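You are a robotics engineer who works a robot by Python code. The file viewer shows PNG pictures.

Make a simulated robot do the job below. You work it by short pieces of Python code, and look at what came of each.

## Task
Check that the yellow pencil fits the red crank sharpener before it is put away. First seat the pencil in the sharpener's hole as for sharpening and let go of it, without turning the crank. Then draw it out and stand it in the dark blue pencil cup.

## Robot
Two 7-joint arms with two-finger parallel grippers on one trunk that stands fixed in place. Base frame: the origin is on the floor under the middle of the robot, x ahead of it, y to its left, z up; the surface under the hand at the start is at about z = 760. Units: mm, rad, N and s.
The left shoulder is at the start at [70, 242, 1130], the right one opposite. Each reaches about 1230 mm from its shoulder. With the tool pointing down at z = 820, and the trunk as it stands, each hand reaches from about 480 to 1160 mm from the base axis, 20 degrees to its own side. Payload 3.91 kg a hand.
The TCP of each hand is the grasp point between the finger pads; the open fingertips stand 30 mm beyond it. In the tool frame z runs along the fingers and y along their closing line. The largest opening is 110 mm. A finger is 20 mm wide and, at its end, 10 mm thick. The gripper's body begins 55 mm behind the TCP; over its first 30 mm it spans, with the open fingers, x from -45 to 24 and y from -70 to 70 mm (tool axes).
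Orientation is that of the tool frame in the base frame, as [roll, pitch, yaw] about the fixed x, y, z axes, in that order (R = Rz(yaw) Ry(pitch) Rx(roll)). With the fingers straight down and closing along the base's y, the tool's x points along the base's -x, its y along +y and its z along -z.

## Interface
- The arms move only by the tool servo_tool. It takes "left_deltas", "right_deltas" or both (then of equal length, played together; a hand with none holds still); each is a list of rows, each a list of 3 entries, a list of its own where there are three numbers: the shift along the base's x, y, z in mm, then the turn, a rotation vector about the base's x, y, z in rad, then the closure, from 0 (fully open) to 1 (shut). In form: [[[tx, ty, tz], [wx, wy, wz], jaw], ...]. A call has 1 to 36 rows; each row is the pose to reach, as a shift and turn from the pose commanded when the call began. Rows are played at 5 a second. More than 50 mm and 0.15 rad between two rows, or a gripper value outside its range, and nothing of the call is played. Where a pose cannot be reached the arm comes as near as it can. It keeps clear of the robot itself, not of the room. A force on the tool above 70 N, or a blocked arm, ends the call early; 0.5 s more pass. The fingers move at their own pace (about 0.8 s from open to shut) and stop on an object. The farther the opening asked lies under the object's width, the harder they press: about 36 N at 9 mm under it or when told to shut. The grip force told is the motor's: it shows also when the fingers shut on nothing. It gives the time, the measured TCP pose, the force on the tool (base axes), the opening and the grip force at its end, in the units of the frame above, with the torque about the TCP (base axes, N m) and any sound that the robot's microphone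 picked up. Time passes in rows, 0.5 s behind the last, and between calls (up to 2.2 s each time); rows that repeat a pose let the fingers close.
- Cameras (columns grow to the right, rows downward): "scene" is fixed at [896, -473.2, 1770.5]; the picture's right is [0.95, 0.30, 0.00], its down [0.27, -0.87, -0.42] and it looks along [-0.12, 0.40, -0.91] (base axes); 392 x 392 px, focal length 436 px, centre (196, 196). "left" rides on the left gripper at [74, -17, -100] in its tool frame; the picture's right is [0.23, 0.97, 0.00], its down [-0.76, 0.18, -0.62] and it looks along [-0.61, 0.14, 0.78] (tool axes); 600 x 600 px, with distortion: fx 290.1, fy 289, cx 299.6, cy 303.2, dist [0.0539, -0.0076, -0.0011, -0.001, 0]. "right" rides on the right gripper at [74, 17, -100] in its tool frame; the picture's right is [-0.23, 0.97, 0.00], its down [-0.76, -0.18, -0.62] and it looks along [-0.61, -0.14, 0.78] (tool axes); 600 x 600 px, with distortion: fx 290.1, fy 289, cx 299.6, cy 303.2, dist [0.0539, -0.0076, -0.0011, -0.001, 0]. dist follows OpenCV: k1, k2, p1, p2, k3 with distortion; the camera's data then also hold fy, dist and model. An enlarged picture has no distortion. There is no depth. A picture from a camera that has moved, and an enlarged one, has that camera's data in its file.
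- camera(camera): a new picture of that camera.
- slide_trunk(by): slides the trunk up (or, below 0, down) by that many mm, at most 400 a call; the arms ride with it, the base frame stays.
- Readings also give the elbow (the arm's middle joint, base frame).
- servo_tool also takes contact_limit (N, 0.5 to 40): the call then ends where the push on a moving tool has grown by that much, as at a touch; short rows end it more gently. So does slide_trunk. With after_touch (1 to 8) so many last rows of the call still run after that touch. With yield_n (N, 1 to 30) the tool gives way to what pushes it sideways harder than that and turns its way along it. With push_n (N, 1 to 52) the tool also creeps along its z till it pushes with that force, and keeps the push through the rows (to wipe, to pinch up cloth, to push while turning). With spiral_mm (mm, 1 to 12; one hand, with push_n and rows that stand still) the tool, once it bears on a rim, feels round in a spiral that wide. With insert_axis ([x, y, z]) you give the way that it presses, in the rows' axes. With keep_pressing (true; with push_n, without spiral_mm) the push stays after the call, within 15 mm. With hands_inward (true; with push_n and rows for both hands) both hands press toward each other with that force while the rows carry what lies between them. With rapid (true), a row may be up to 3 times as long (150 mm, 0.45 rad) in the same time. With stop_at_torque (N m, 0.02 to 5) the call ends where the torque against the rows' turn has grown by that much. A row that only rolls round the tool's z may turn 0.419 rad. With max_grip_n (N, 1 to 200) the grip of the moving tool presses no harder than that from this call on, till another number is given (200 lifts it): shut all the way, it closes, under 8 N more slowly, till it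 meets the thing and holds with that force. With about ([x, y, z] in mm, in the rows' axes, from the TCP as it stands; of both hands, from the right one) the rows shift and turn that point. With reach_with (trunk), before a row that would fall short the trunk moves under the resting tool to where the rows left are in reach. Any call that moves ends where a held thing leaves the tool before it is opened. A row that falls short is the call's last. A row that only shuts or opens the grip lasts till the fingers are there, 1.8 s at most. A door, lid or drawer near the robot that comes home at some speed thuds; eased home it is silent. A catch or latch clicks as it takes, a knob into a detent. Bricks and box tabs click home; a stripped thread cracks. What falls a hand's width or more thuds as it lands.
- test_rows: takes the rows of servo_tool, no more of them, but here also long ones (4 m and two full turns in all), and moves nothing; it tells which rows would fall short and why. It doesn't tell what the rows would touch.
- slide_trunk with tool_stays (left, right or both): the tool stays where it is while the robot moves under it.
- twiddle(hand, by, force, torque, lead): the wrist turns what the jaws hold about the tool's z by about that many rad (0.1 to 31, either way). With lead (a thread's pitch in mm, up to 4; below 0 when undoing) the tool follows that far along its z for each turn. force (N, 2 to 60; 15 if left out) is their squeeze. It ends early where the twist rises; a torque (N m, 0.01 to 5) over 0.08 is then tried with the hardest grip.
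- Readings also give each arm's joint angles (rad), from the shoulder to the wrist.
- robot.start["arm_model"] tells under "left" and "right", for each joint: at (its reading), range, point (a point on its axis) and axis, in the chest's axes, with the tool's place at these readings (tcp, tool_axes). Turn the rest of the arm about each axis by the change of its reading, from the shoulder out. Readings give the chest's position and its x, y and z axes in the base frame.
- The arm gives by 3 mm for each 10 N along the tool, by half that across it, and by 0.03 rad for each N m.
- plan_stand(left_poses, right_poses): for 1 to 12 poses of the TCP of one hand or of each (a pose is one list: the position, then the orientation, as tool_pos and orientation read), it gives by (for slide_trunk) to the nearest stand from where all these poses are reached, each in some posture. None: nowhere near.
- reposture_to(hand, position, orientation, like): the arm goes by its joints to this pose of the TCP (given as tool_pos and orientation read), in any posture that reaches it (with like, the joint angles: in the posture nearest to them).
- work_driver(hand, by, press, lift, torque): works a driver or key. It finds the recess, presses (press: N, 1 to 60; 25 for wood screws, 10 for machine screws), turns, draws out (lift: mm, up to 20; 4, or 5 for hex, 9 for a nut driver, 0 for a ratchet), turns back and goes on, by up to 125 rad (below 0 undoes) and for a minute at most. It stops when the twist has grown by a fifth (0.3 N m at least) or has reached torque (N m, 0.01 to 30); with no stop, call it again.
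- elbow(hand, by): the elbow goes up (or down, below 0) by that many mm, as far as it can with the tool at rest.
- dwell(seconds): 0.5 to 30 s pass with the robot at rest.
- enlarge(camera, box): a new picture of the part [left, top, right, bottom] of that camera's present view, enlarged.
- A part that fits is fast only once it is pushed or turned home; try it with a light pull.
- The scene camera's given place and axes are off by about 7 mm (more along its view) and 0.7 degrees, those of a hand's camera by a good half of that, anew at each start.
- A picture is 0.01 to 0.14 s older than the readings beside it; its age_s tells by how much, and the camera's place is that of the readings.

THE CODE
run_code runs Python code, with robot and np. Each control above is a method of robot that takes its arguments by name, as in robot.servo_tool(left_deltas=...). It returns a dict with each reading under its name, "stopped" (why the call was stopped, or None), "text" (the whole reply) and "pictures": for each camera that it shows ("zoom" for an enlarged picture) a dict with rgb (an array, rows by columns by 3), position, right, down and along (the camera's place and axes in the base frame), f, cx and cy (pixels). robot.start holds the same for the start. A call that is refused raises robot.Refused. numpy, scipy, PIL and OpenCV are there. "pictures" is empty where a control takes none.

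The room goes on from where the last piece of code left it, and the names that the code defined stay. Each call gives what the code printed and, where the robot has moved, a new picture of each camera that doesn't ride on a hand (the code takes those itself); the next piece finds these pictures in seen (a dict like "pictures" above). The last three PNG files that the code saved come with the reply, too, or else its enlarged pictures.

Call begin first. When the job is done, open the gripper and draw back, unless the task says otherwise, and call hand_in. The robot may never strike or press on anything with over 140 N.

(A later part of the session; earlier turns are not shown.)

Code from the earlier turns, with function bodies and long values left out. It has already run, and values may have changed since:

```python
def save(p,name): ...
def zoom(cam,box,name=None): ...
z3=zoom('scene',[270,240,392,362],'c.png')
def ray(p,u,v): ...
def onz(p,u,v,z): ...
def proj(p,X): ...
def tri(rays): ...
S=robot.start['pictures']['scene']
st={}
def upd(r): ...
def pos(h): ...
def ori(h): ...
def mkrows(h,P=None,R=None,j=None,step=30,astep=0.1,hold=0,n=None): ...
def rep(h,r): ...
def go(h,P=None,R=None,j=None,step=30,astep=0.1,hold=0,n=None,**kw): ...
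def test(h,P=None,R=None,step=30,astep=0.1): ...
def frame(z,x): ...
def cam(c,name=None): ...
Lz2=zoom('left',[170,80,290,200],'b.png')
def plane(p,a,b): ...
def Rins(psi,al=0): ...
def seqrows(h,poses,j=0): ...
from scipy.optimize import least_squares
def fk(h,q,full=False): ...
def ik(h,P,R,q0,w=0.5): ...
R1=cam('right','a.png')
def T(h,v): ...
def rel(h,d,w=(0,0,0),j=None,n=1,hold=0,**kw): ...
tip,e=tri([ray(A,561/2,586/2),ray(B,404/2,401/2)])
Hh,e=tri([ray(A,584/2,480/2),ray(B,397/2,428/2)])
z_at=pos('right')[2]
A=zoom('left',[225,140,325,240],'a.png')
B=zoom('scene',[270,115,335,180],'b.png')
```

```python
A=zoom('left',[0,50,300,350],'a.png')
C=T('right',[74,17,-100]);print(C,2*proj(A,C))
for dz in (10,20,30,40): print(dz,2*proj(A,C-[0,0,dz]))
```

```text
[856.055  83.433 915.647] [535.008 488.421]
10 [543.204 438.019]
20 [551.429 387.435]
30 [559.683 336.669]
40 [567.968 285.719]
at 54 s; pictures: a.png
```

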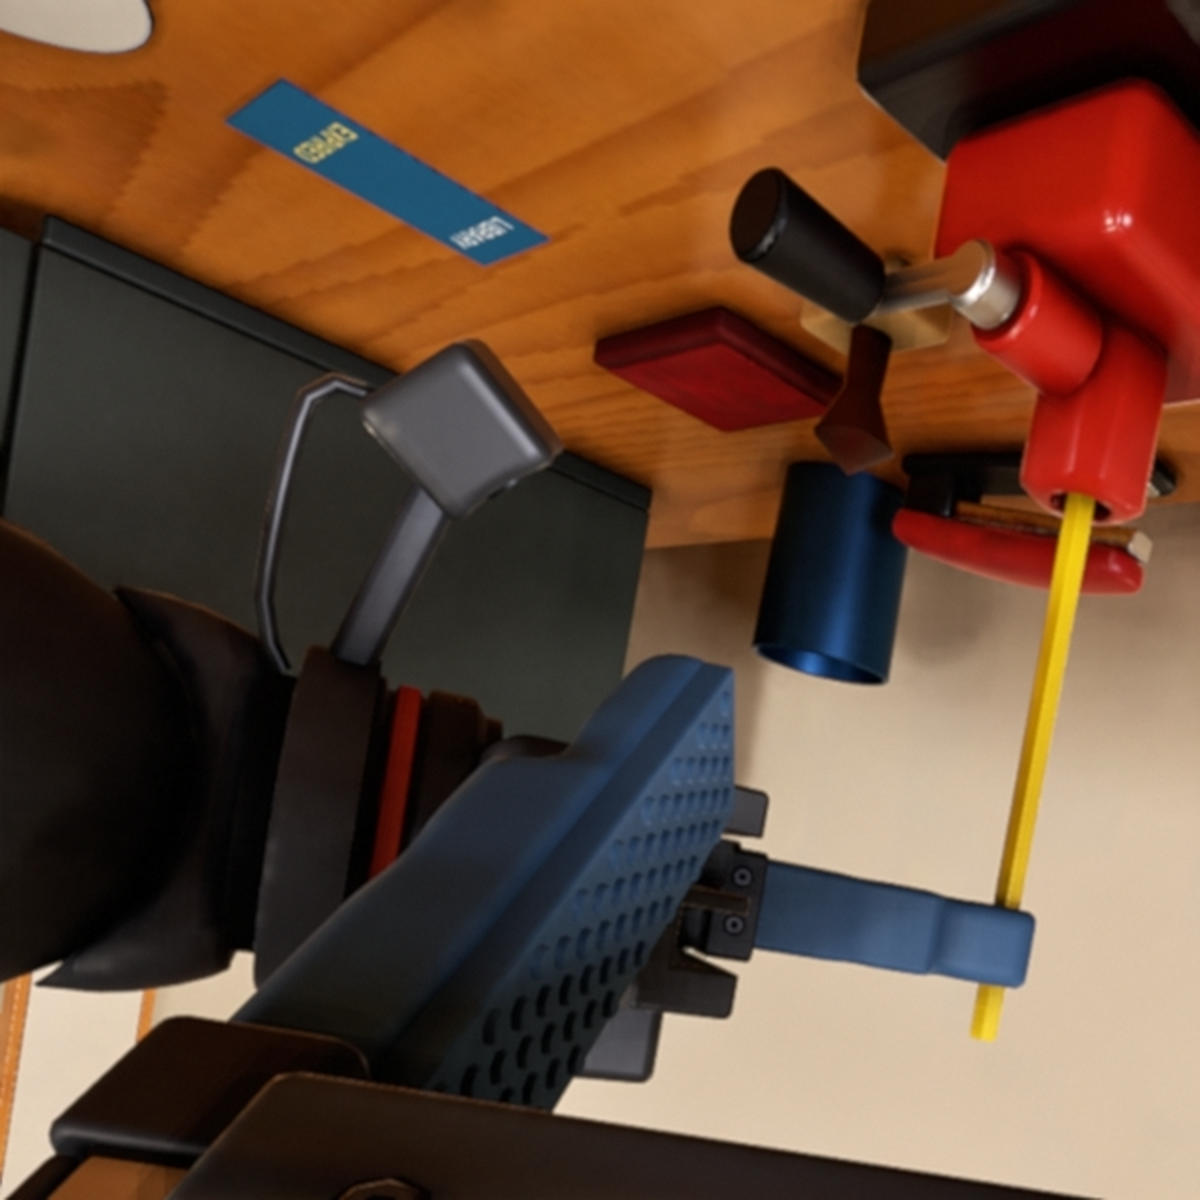

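```python
rel('right',[0,0,-36],n=24,contact_limit=3)
r=upd(robot.dwell(seconds=1));rep('right',r)
A=zoom('left',[120,70,400,350],'a.png')
B=zoom('scene',[260,110,335,185],'b.png')
```

```text
right t 57.9 pos [955.6, 100.8, 971.4] ori [1.22, 1.566, 1.569] F [0.6, 0.4, 1.2] T [0.01, -0.03, 0.04] w 6.1 gf 33.3 stopped stopped in row 15 (right hand): the force on the tool changed by as much as was asked; the commanded pose now lies on the row's line, as far along as the tool got
   q [1.433, 0.407, -1.682, 1.637, -0.278, -0.913, 1.782] elbow [575.4, -423.9, 1065.2] chest [10.9, 3.0, 1137.8]
    ["right joints allow a turn about the tool's z of: [2.967, -5.585]", "stopped in row 15 (right hand): the force on the tool changed by as much as was asked; the commanded pose now lies on the row's line, as far along as the tool got"]
right t 58.9 pos [955.4, 100.7, 971.4] ori [1.259, 1.567, 1.607] F [-0.4, 0.6, -0.5] T [-0.03, 0.03, 0.02] w 6.1 gf 33.3 stopped None
   q [1.433, 0.407, -1.682, 1.637, -0.278, -0.913, 1.782] elbow [575.4, -423.9, 1065.2] chest [10.8, 3.0, 1137.8]
at 59 s; pictures: scene, a.png, b.png
```

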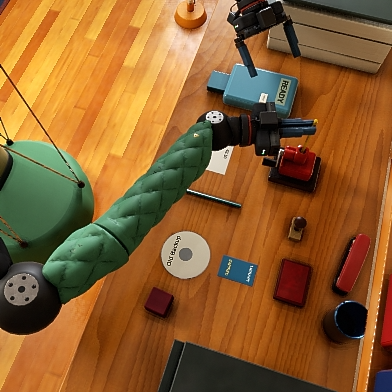

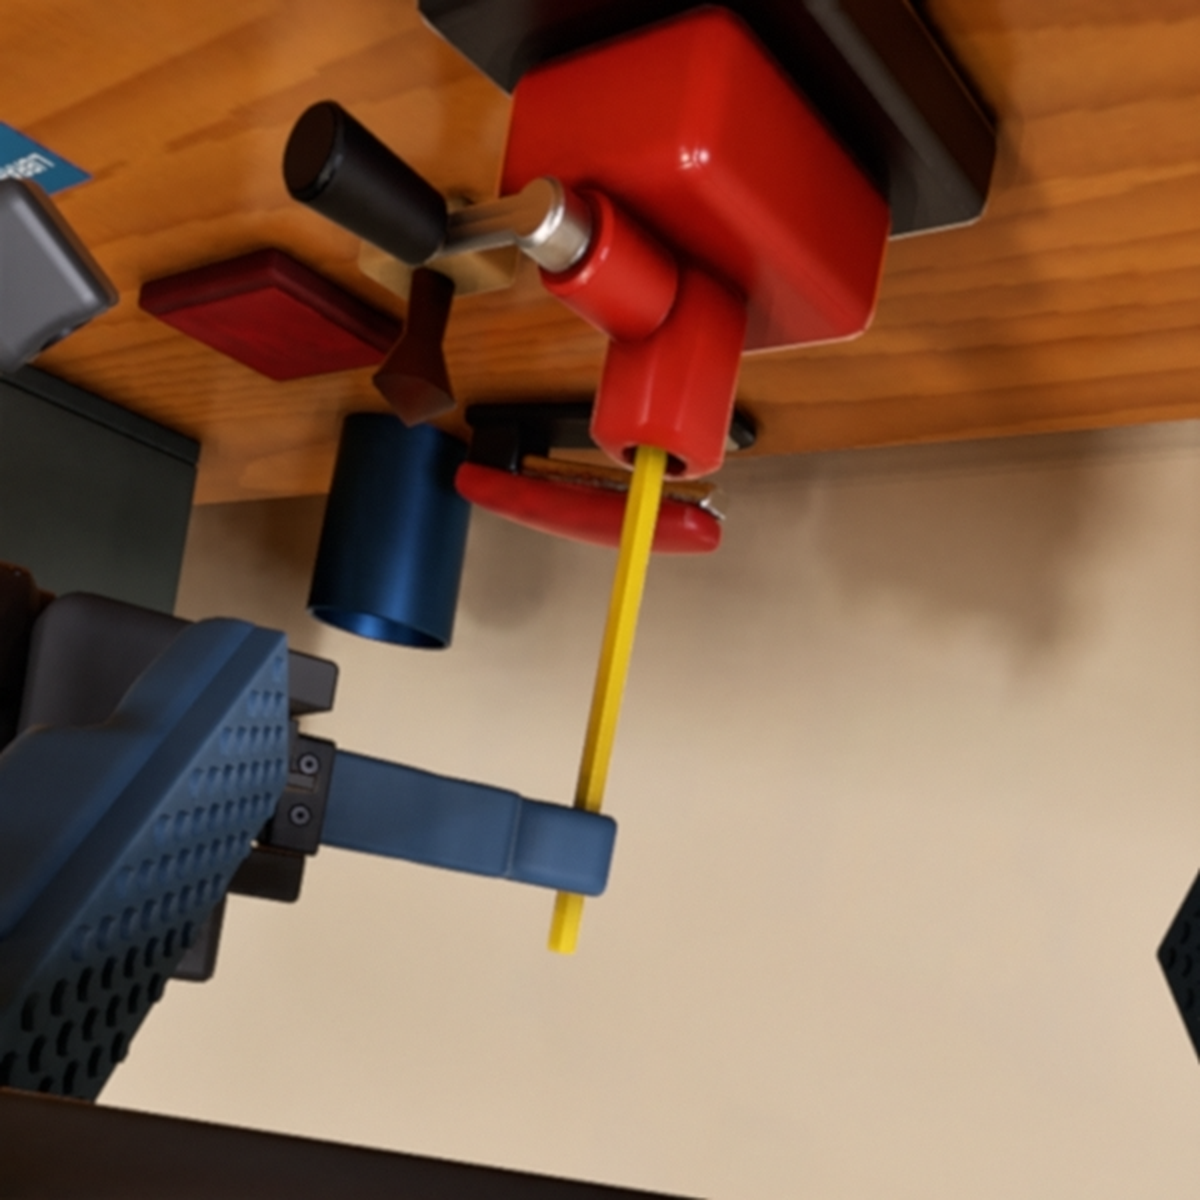

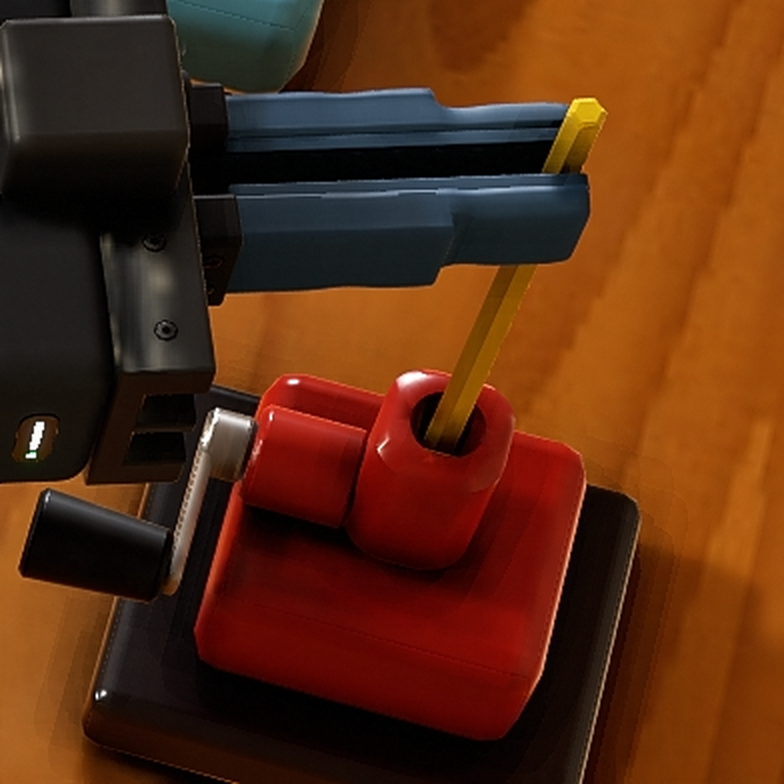

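```python
rel('right',[0,0,-5],n=10,contact_limit=5)
r=upd(robot.dwell(seconds=1));rep('right',r)
A=zoom('left',[120,70,400,350],'a.png')
```

```text
right t 60.2 pos [956.0, 101.0, 971.4] ori [1.395, 1.569, 1.743] F [0.7, -0.9, 0.9] T [0.01, -0.01, 0.01] w 6.1 gf 33.4 stopped stopped in row 4 (right hand): the force on the tool changed by as much as was asked; the commanded pose now lies on the row's line, as far along as the tool got
   q [1.431, 0.407, -1.681, 1.635, -0.276, -0.911, 1.78] elbow [577.8, -421.0, 1059.9] chest [10.8, 3.0, 1137.8]
    ["right joints allow a turn about the tool's z of: [2.967, -5.585]", "stopped in row 4 (right hand): the force on the tool changed by as much as was asked; the commanded pose now lies on the row's line, as far along as the tool got"]
right t 61.2 pos [955.9, 100.9, 971.4] ori [1.334, 1.566, 1.684] F [0.7, -0.6, 0.1] T [0.0, 0.02, -0.02] w 6.1 gf 33.6 stopped None
   q [1.431, 0.407, -1.681, 1.635, -0.276, -0.911, 1.78] elbow [574.7, -421.9, 1063.0] chest [10.8, 3.0, 1137.8]
at 61 s; pictures: scene, a.png
```

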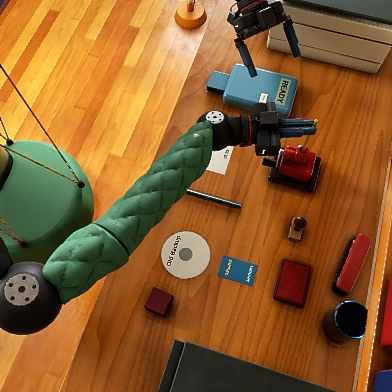

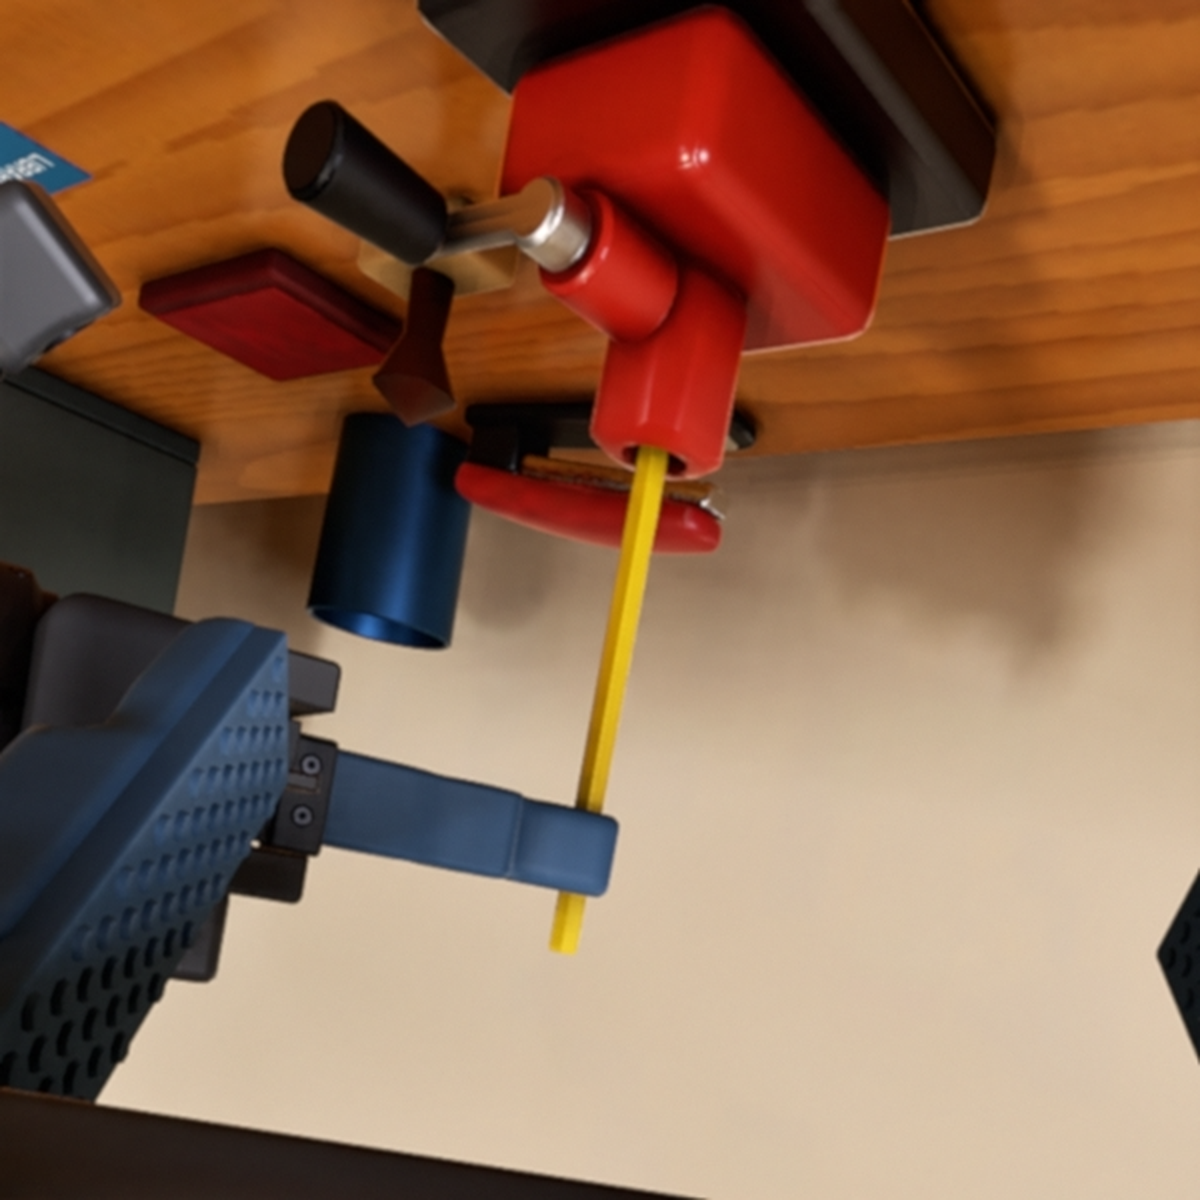

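```python
Pseat=pos('right').copy()
rel('right',[0,0,0],j=0.85,hold=3)
rel('right',[0,0,0],j=0.5,hold=3)
zt=ori('right').apply([0,0,1])
rel('right',-60*zt+[0,0,10],n=5)
r=upd(robot.dwell(seconds=3));rep('right',r)
A=zoom('left',[120,70,400,350],'a.png')
B=zoom('scene',[260,110,335,185],'b.png')
R5=cam('right','c.png')
```

```text
right t 62.4 pos [955.8, 101.8, 971.7] ori [1.787, 1.568, 2.136] F [-0.8, -0.6, 0.8] T [0.02, -0.03, -0.01] w 16.4 gf 0.1 stopped None
   q [1.433, 0.405, -1.681, 1.635, -0.274, -0.911, 1.778] elbow [574.7, -421.9, 1063.0] chest [10.8, 3.0, 1137.8]
    ["right joints allow a turn about the tool's z of: [2.967, -5.585]"]
right t 63.9 pos [955.7, 101.0, 971.2] ori [2.342, 1.567, 2.688] F [0.3, 0.6, -0.4] T [-0.01, -0.01, -0.02] w 54.9 gf 0.1 stopped None
   q [1.431, 0.407, -1.682, 1.635, -0.274, -0.911, 1.777] elbow [574.7, -421.9, 1063.0] chest [10.8, 3.0, 1137.8]
    ["right joints allow a turn about the tool's z of: [2.967, -5.585]"]
right t 65.3 pos [898.6, 80.5, 979.8] ori [2.411, 1.567, 2.757] F [0.1, 0.5, 0.0] T [0.04, 0.01, 0.0] w 54.9 gf 0.2 stopped None
   q [1.435, 0.478, -1.682, 1.801, -0.26, -1.002, 1.745] elbow [562.1, -456.9, 1064.1] chest [12.0, 3.5, 1135.8]
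    ["right joints allow a turn about the tool's z of: [2.967, -5.585]"]
right t 68.3 pos [898.9, 80.5, 979.5] ori [2.339, 1.568, 2.686] F [-0.3, 0.3, -0.4] T [0.02, -0.01, 0.02] w 54.9 gf 0.1 stopped None
   q [1.435, 0.478, -1.682, 1.799, -0.26, -1.0, 1.745] elbow [562.1, -456.9, 1064.1] chest [12.0, 3.5, 1135.8]
at 68 s; pictures: scene, a.png, b.png, c.png
```

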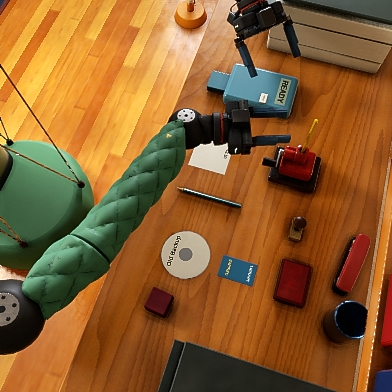

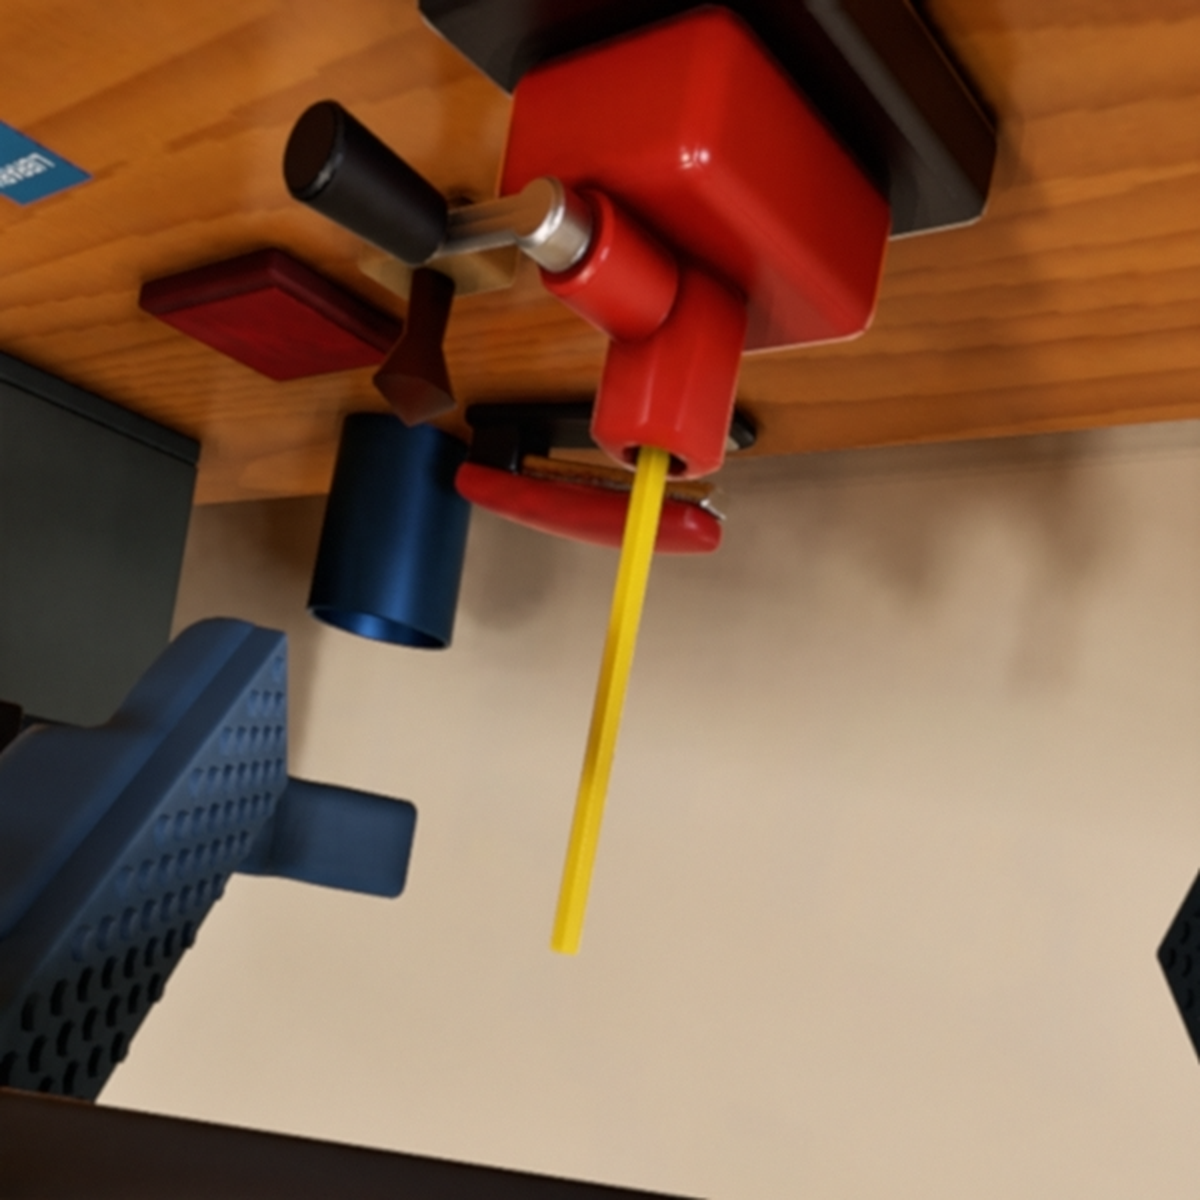

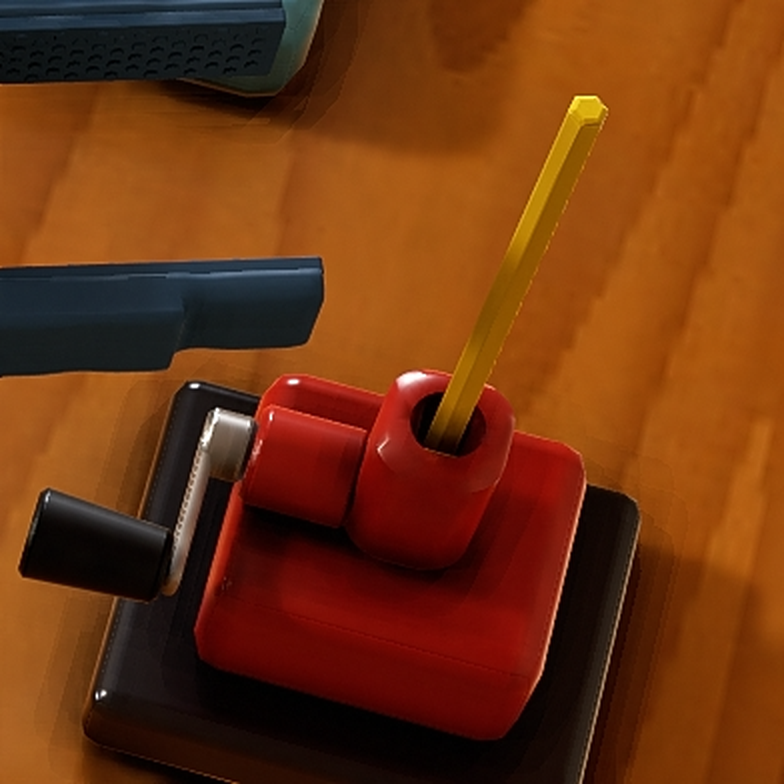

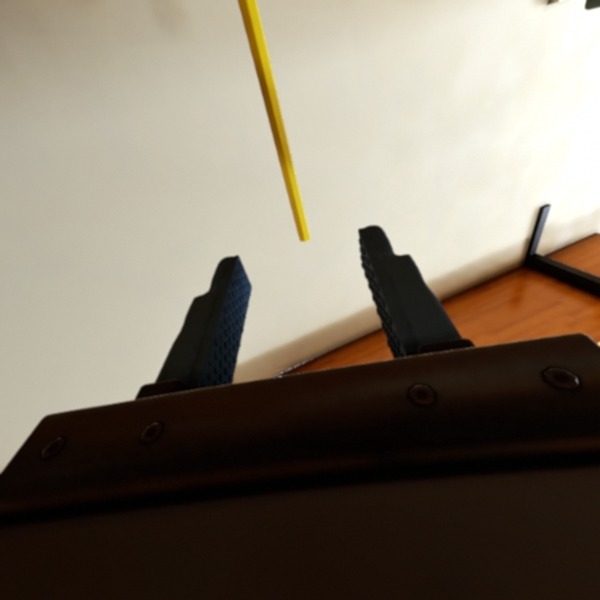

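```python
R0=robot.start
print('butt',tri([ray(A,564/2,951/2),ray(B,589/2,110/2)]))
G=Pseat+26.5*zt; G[2]=978; print(G)
Rg=Rins(0.35,np.radians(25)); zg=Rg.apply([0,0,1])
go('right',G-18*zg-50*zg,Rg,j=0.65,astep=0.08,step=15)
go('right',G-18*zg,Rg,step=10,hold=1)
A=zoom('left',[120,70,400,350],'a.png')
B=zoom('scene',[260,100,345,185],'b.png')
C=zoom('right',[200,130,420,350],'c.png')
for v in ([0,0,18],):
    print(2*proj(C,T('right',v))+[22,-12], ori('right').inv().apply(G-pos('right')))
```

```text
butt (array([980.742, 109.116, 996.239]), [0.06554686179064936, 0.06554686179070893])
[980.829 109.887 978.   ]
right t 69.9 pos [923.0, 90.8, 1009.1] ori [-3.13, 1.137, -2.78] F [0.3, 0.1, 0.5] T [0.0, -0.02, 0.01] w 37.9 gf 0.1 stopped None
   q [1.648, 0.431, -1.749, 1.728, 0.463, -0.934, 1.44] elbow [574.9, -435.3, 1172.3] chest [12.2, 3.2, 1138.5]
    ["right joints allow a turn about the tool's z of: [2.967, -5.411]"]
right t 71.7 pos [964.8, 102.9, 985.8] ori [3.132, 1.135, -2.799] F [0.4, -0.5, -1.3] T [0.03, 0.0, 0.02] w 37.9 gf 0.1 stopped None
   q [1.635, 0.375, -1.77, 1.6, 0.466, -0.857, 1.436] elbow [586.1, -407.3, 1160.0] chest [11.8, 3.9, 1135.1]
    ["right joints allow a turn about the tool's z of: [2.967, -5.411]"]
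[565.728 757.902] [-0.293  1.013 19.118]
at 72 s; pictures: scene, a.png, b.png, c.png
```

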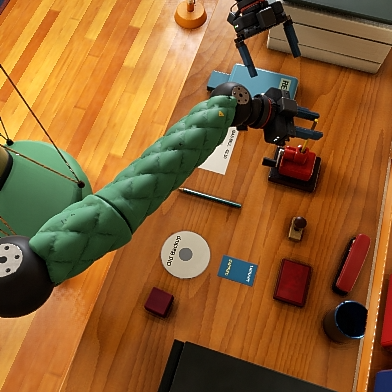

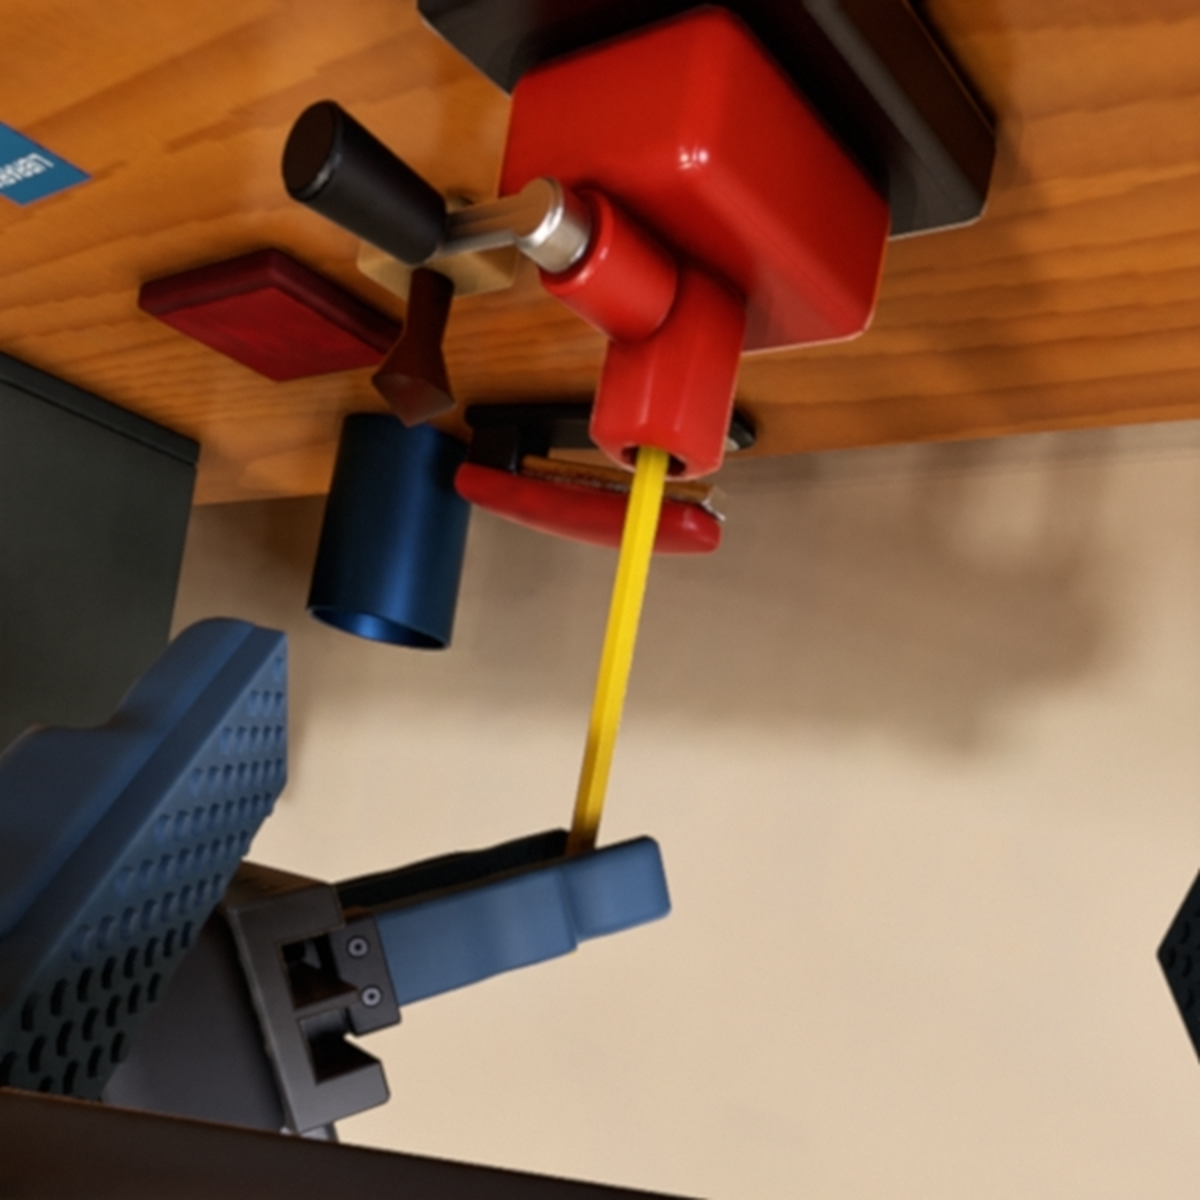

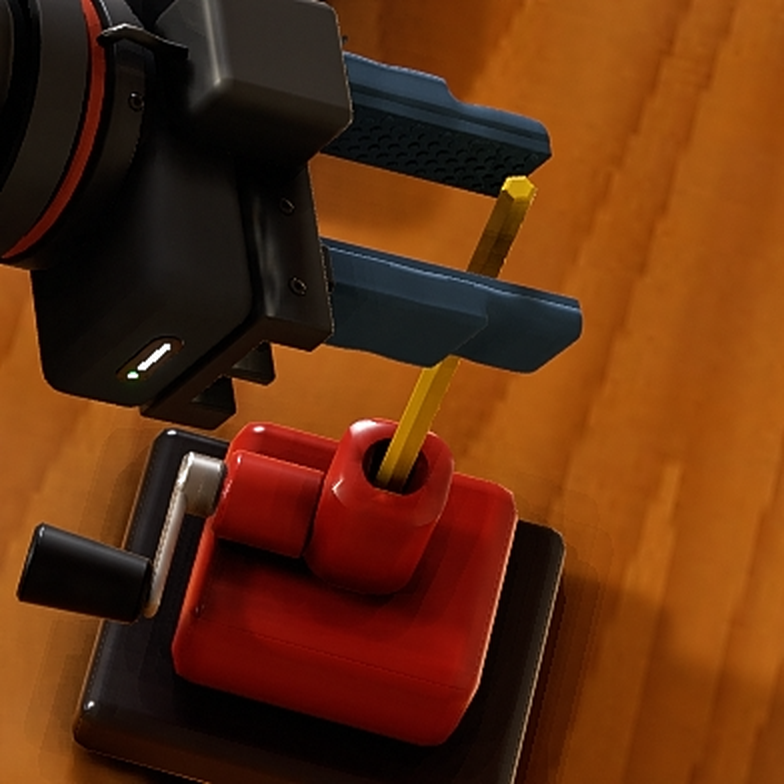

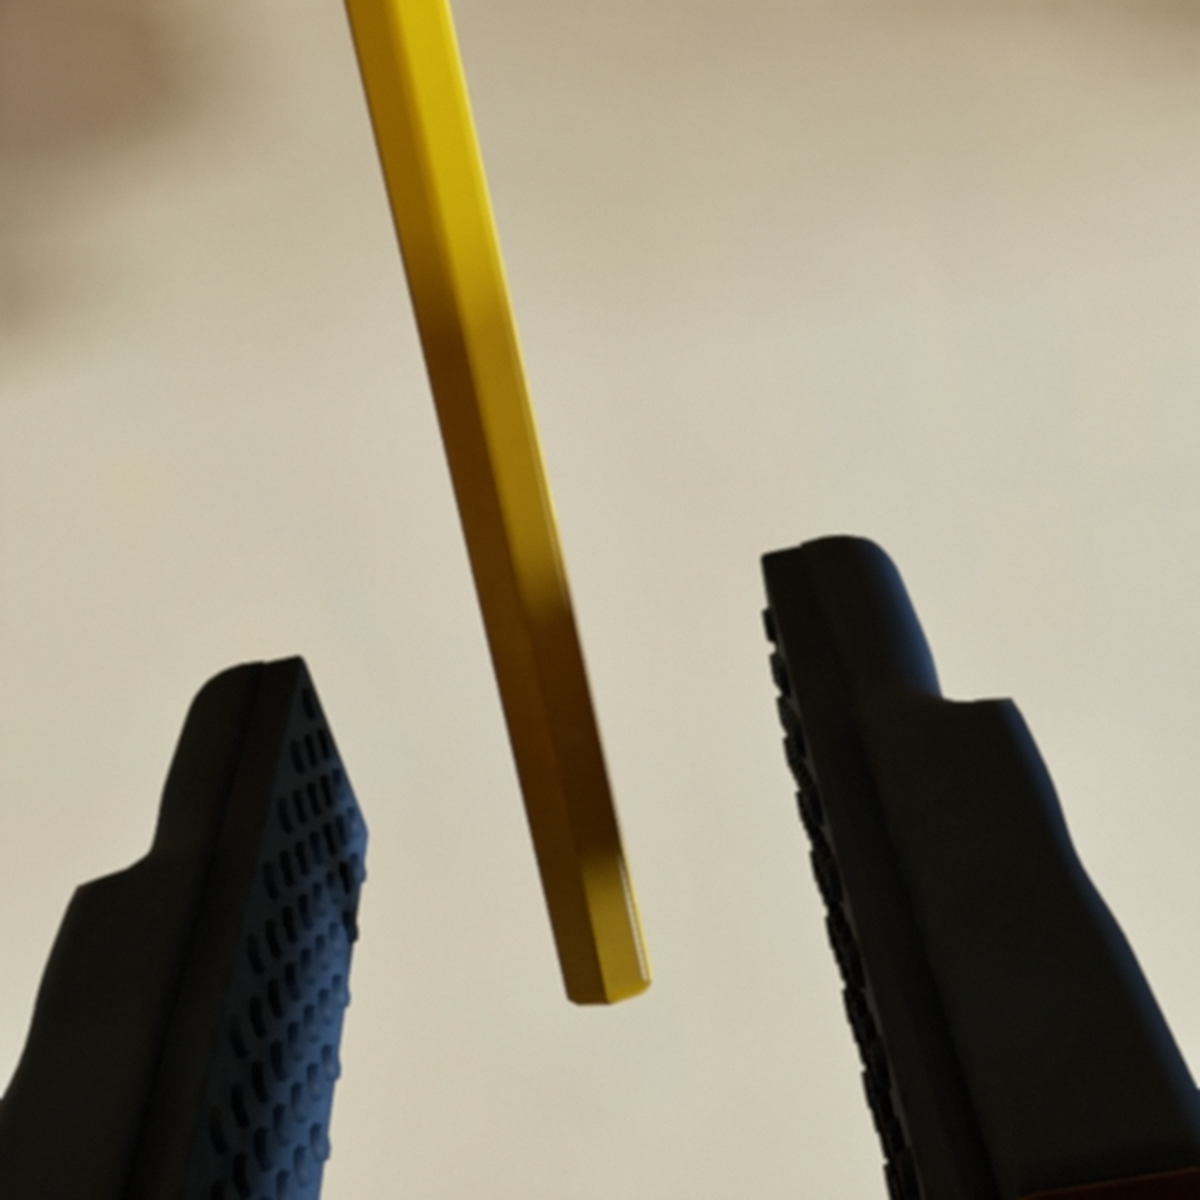

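```python
rel('right',[0,0,0],j=0.87,hold=2)
rel('right',[0,0,0],j=1.0,hold=4,max_grip_n=30)
tip_t=ori('right').inv().apply(np.array([980.3,110.3,827.4])-pos('right'));print(tip_t)
rel('right',[0,0,60],n=20,contact_limit=6)
A=zoom('left',[120,70,400,350],'a.png')
B=zoom('scene',[260,85,360,185],'b.png')
print(2*proj(A,T('right',tip_t)),2*proj(B,T('right',tip_t)))
```

```text
right t 73.6 pos [964.5, 103.1, 985.6] ori [3.139, 1.138, -2.795] F [1.1, 0.5, 0.4] T [0.03, 0.02, 0.02] w 14.2 gf 0.1 stopped None
   q [1.632, 0.375, -1.768, 1.602, 0.461, -0.859, 1.436] elbow [585.9, -409.6, 1159.5] chest [11.8, 3.9, 1135.1]
    ["right joints allow a turn about the tool's z of: [2.967, -5.411]"]
right t 75.2 pos [964.3, 103.3, 986.3] ori [3.139, 1.136, -2.793] F [0.6, -0.1, 0.1] T [-0.03, 0.01, -0.02] w 6.2 gf 28.6 stopped None
   q [1.634, 0.375, -1.768, 1.602, 0.464, -0.86, 1.435] elbow [584.3, -405.9, 1162.8] chest [11.8, 3.9, 1135.1]
    ["right joints allow a turn about the tool's z of: [2.967, -5.411]"]
[136.774   0.899  82.742]
right t 79.6 pos [965.1, 102.5, 1045.4] ori [3.141, 1.136, -2.793] F [0.5, 0.0, -1.2] T [0.01, 0.02, 0.0] w 6.2 gf 29.1 stopped None
   q [1.7, 0.38, -1.744, 1.609, 0.562, -0.873, 1.375] elbow [580.7, -409.4, 1195.1] chest [12.0, 3.9, 1132.8]
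    ["right joints allow a turn about the tool's z of: [2.967, -5.236]"]
[641.94 529.2 ] [351.538 488.021]
at 80 s; pictures: scene, a.png, b.png
```

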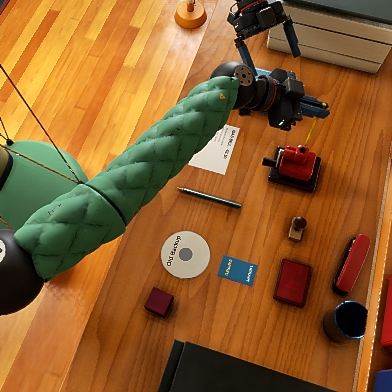

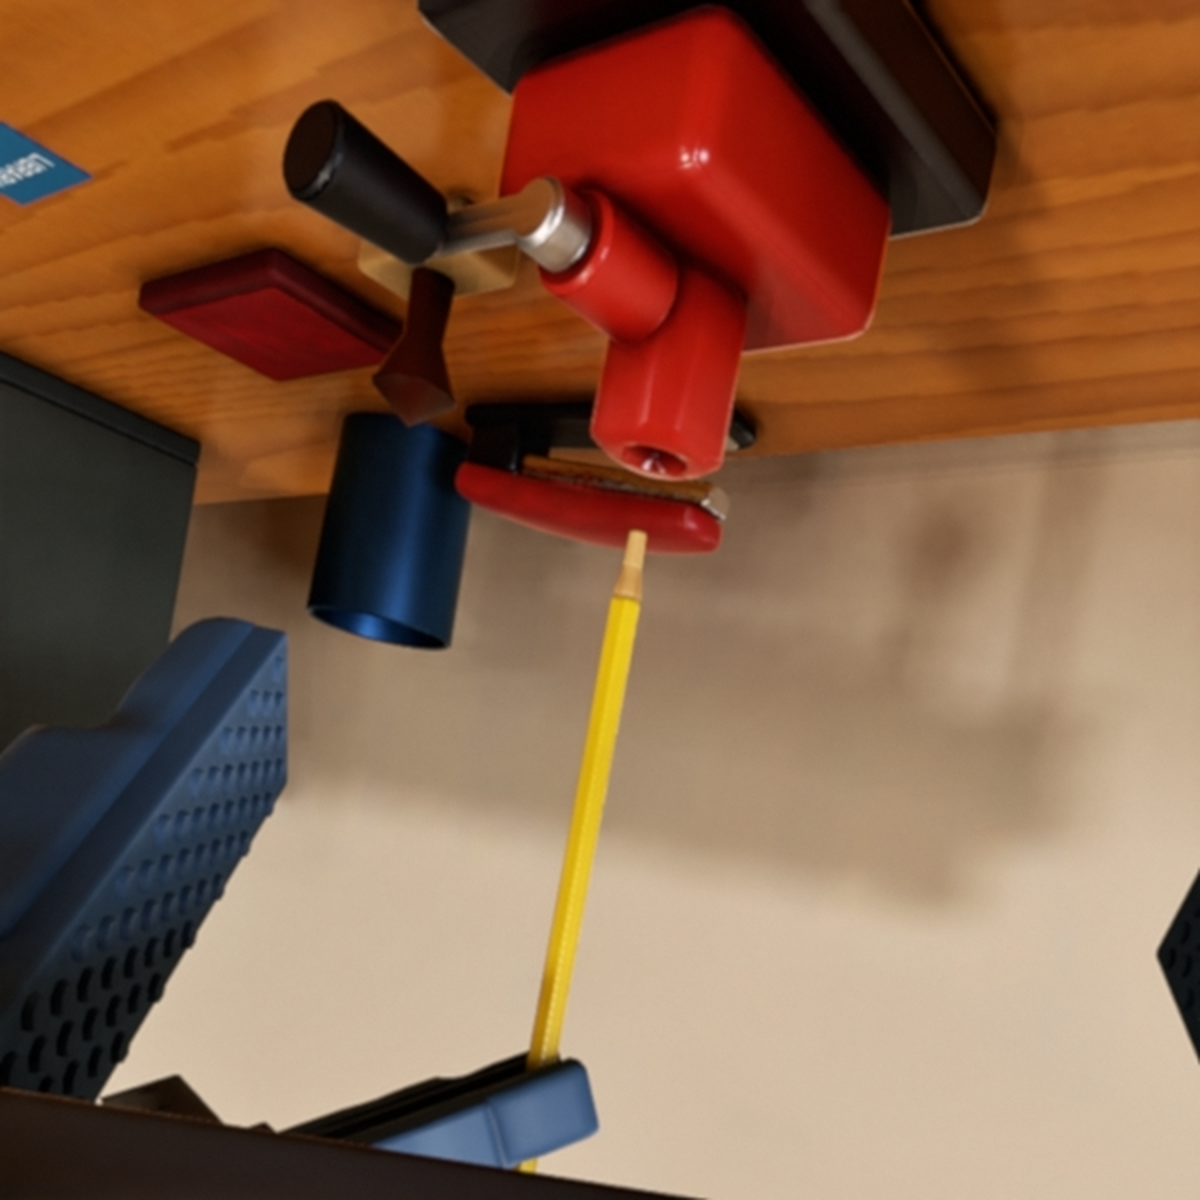

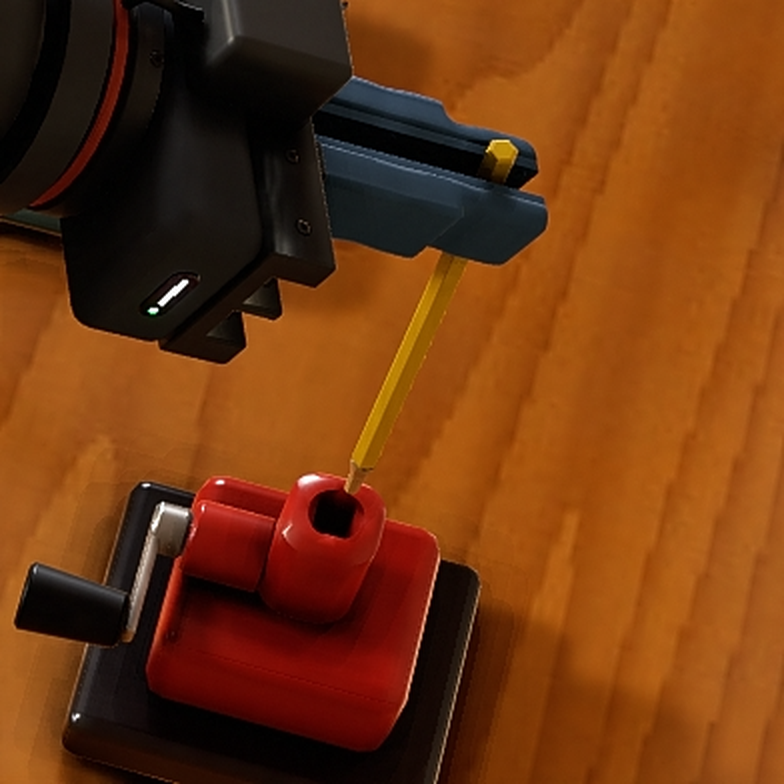

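```python
print('cup',tri([ray(z3,535/2,512/2),ray(A,380/2,626/2),ray(Lz2,574/2,873/2)]))
Rst=dict(position=np.array([669.4,-434.2,1238.3]),right=np.array([.2271,.9739,.0001]),down=np.array([.7632,-.178,.6211]),along=np.array([.6049,-.1409,-.7837]),f=290.1,fy=289.0,cx=299.6,cy=303.2,dist=R1['dist'])
print('safe base',onz(Rst,343,197,760),'top',tri([ray(Rst,372,273),ray(S,175,341)]))
Cup=np.array([1159.5,-243.5,863])
Rc=Rins(-0.2,np.radians(25))
def tcp_for_tip(X,R): return np.array(X,float)-R.apply(tip_t)
Pa=tcp_for_tip([Cup[0],Cup[1],905],Rc);Pb=tcp_for_tip([Cup[0],Cup[1],762],Rc);print(Pa,Pb)
print(robot.test_rows(right_deltas=seqrows('right',[(pos('right')+[0,0,25],ori('right')),(Pa,Rc),(Pb,Rc)],1.0))['text'])
q=np.array(st['right_joint angles'])
for P in (Pa,Pb):
    q,e=ik('right',P,Rc,q);pts=fk('right',q,True)[2];print(q,e,pts[3].round(),pts[5].round())
```

```text
cup (array([1160.513, -243.402,  860.908]), [1.70118568603082, 2.130858119900768, 2.4945350007747438])
safe base [ 840.238 -401.749  760.   ] top (array([ 836.661, -401.758,  994.511]), [1.9946224305519693, 1.994622430551941])
[1142.477 -240.967 1063.928] [1142.477 -240.967  920.928]
every row is in reach
[ 1.69   0.528 -1.768  1.195  0.641 -0.883  1.316] 0.0004522843299877029 [ 555. -479. 1185.] [ 974. -207. 1144.]
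[ 1.54   0.508 -1.788  1.157  0.458 -0.82   1.475] 0.000478166949258511 [ 562. -469. 1111.] [ 974. -207. 1001.]
at 80 s; pictures: scene
```

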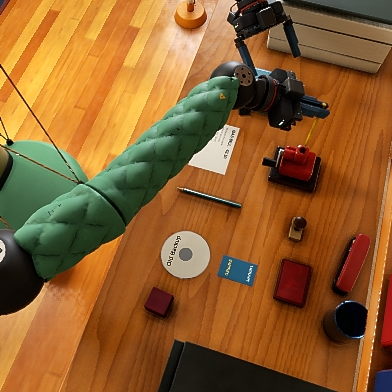

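```python
rel('right',[0,0,25],n=2)
go('right',Pa,Rc,step=22,astep=0.05,hold=1)
A=zoom('left',[150,140,300,290],'a.png')
B=zoom('scene',[292,260,392,360],'b.png')
print(T('right',tip_t),2*proj(A,T('right',tip_t)),2*proj(B,T('right',tip_t)))
```

```text
right t 80.5 pos [964.7, 103.0, 1072.6] ori [3.14, 1.137, -2.792] F [0.0, 0.4, -0.3] T [0.02, 0.01, -0.01] w 6.2 gf 28.6 stopped None
   q [1.719, 0.382, -1.735, 1.609, 0.595, -0.88, 1.354] elbow [582.3, -410.1, 1207.7] chest [11.0, 3.2, 1140.3]
    ["right joints allow a turn about the tool's z of: [2.967, -5.236]"]
right t 84.9 pos [1143.0, -240.1, 1062.0] ori [-3.138, 1.136, 2.944] F [-0.7, 0.0, -0.4] T [-0.01, -0.01, 0.0] w 6.2 gf 28.5 stopped None
   q [1.709, 0.538, -1.787, 1.227, 0.634, -0.899, 1.344] elbow [549.4, -489.6, 1193.8] chest [12.5, 2.7, 1134.1]
    ["right joints allow a turn about the tool's z of: [3.142, -4.712]"]
[1160.212 -242.932  903.098] [447.75  776.573] [542.585 437.983]
at 85 s; pictures: scene, a.png, b.png
```

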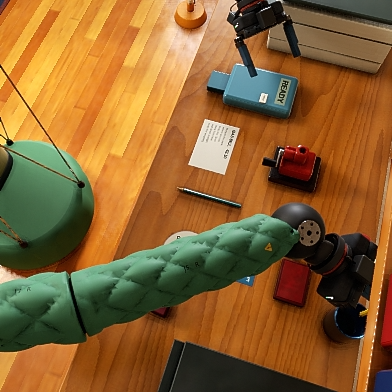

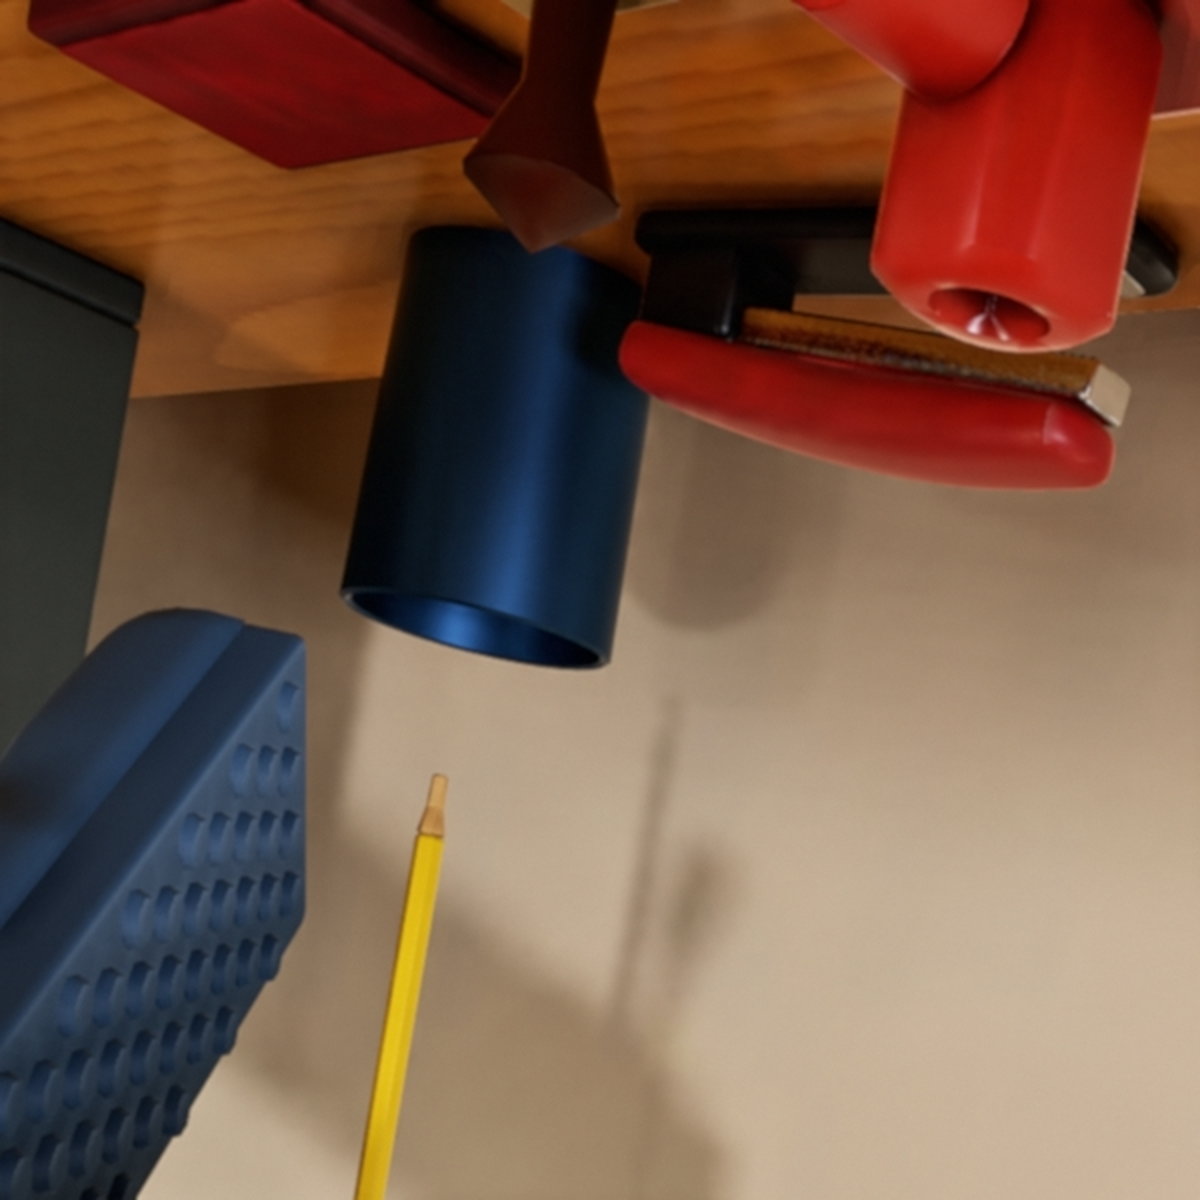

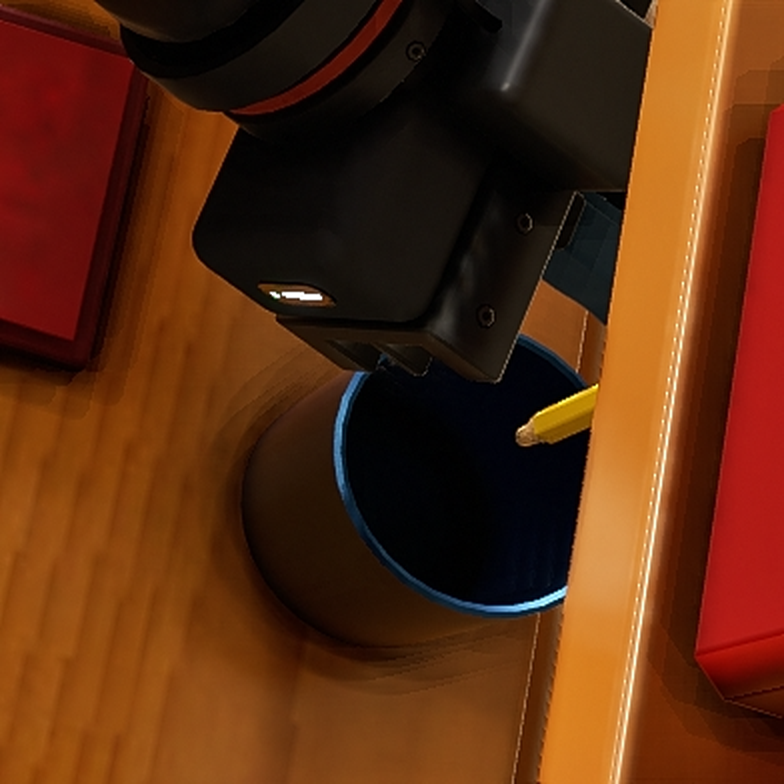

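```python
tp,e=tri([ray(A,440/2,775/2),ray(B,523/2,437/2)]);print('tip',tp,e)
cc,e=tri([ray(A,476/2,628/2),ray(z3,535/2,512/2)]);print('cup',cc,e)
pts=np.array([onz(z3,u/2,v/2,cc[2])[:2] for u,v in [(425,485),(510,400),(570,624),(445,560),(500,609),(615,450),(445,428)]])
s=least_squares(lambda c:np.linalg.norm(pts-c[:2],axis=1)-c[2],[1160,-243,35]);print(s.x,s.fun)
```

```text
tip [1156.625 -243.439  902.915] [1.1048681307384958, 1.1048681307387875]
cup [1160.059 -243.286  859.792] [0.9795784576408064, 0.9795784576408612]
[1158.702 -243.078   34.461] [-0.172 -0.192  0.887 -0.431 -0.558 -0.416  0.881]
at 85 s; pictures: none, as the robot has not moved
```

```python
rel('right',[2.5,0,-95],n=16,contact_limit=4)
ab=(T('right',tip_t)-pos('right')).tolist()
rel('right',[0,0,0],w=[-0.23,0,0],n=8,about=ab)
print('tip',T('right',tip_t))
rel('right',[0,0,-30],n=8,contact_limit=3)
print('tip',T('right',tip_t))
A=zoom('left',[130,130,330,330],'a.png')
B=zoom('scene',[272,240,392,360],'b.png')
```

```text
right t 89.1 pos [1146.8, -240.1, 966.5] ori [-3.136, 1.135, 2.946] F [-0.5, -0.2, 0.8] T [0.0, 0.0, 0.0] w 6.2 gf 29.6 stopped None
   q [1.592, 0.525, -1.782, 1.199, 0.503, -0.857, 1.438] elbow [556.9, -481.8, 1144.9] chest [12.4, 1.9, 1141.2]
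    ["right joints allow a turn about the tool's z of: [3.142, -4.887]"]
right t 91.2 pos [1145.7, -204.1, 961.7] ori [-2.605, 1.125, -2.85] F [-1.1, 0.8, -0.5] T [-0.03, -0.01, -0.01] w 6.2 gf 28.4 stopped None
   q [1.614, 0.449, -1.864, 1.18, 0.435, -0.96, 1.37] elbow [571.2, -443.3, 1154.6] chest [12.3, 3.2, 1143.7]
    ["right joints allow a turn about the tool's z of: [3.142, -4.712]"]
tip [1163.006 -242.262  807.433]
right t 93.4 pos [1145.7, -204.7, 932.3] ori [-2.605, 1.125, -2.852] F [0.1, 0.4, 0.1] T [0.01, 0.0, 0.0] w 6.2 gf 28.2 stopped None
   q [1.576, 0.443, -1.855, 1.166, 0.394, -0.951, 1.395] elbow [576.7, -443.4, 1134.4] chest [12.4, 3.1, 1143.7]
    ["right joints allow a turn about the tool's z of: [2.967, -4.712]"]
tip [1162.929 -242.896  778.033]
at 93 s; pictures: scene, a.png, b.png
```

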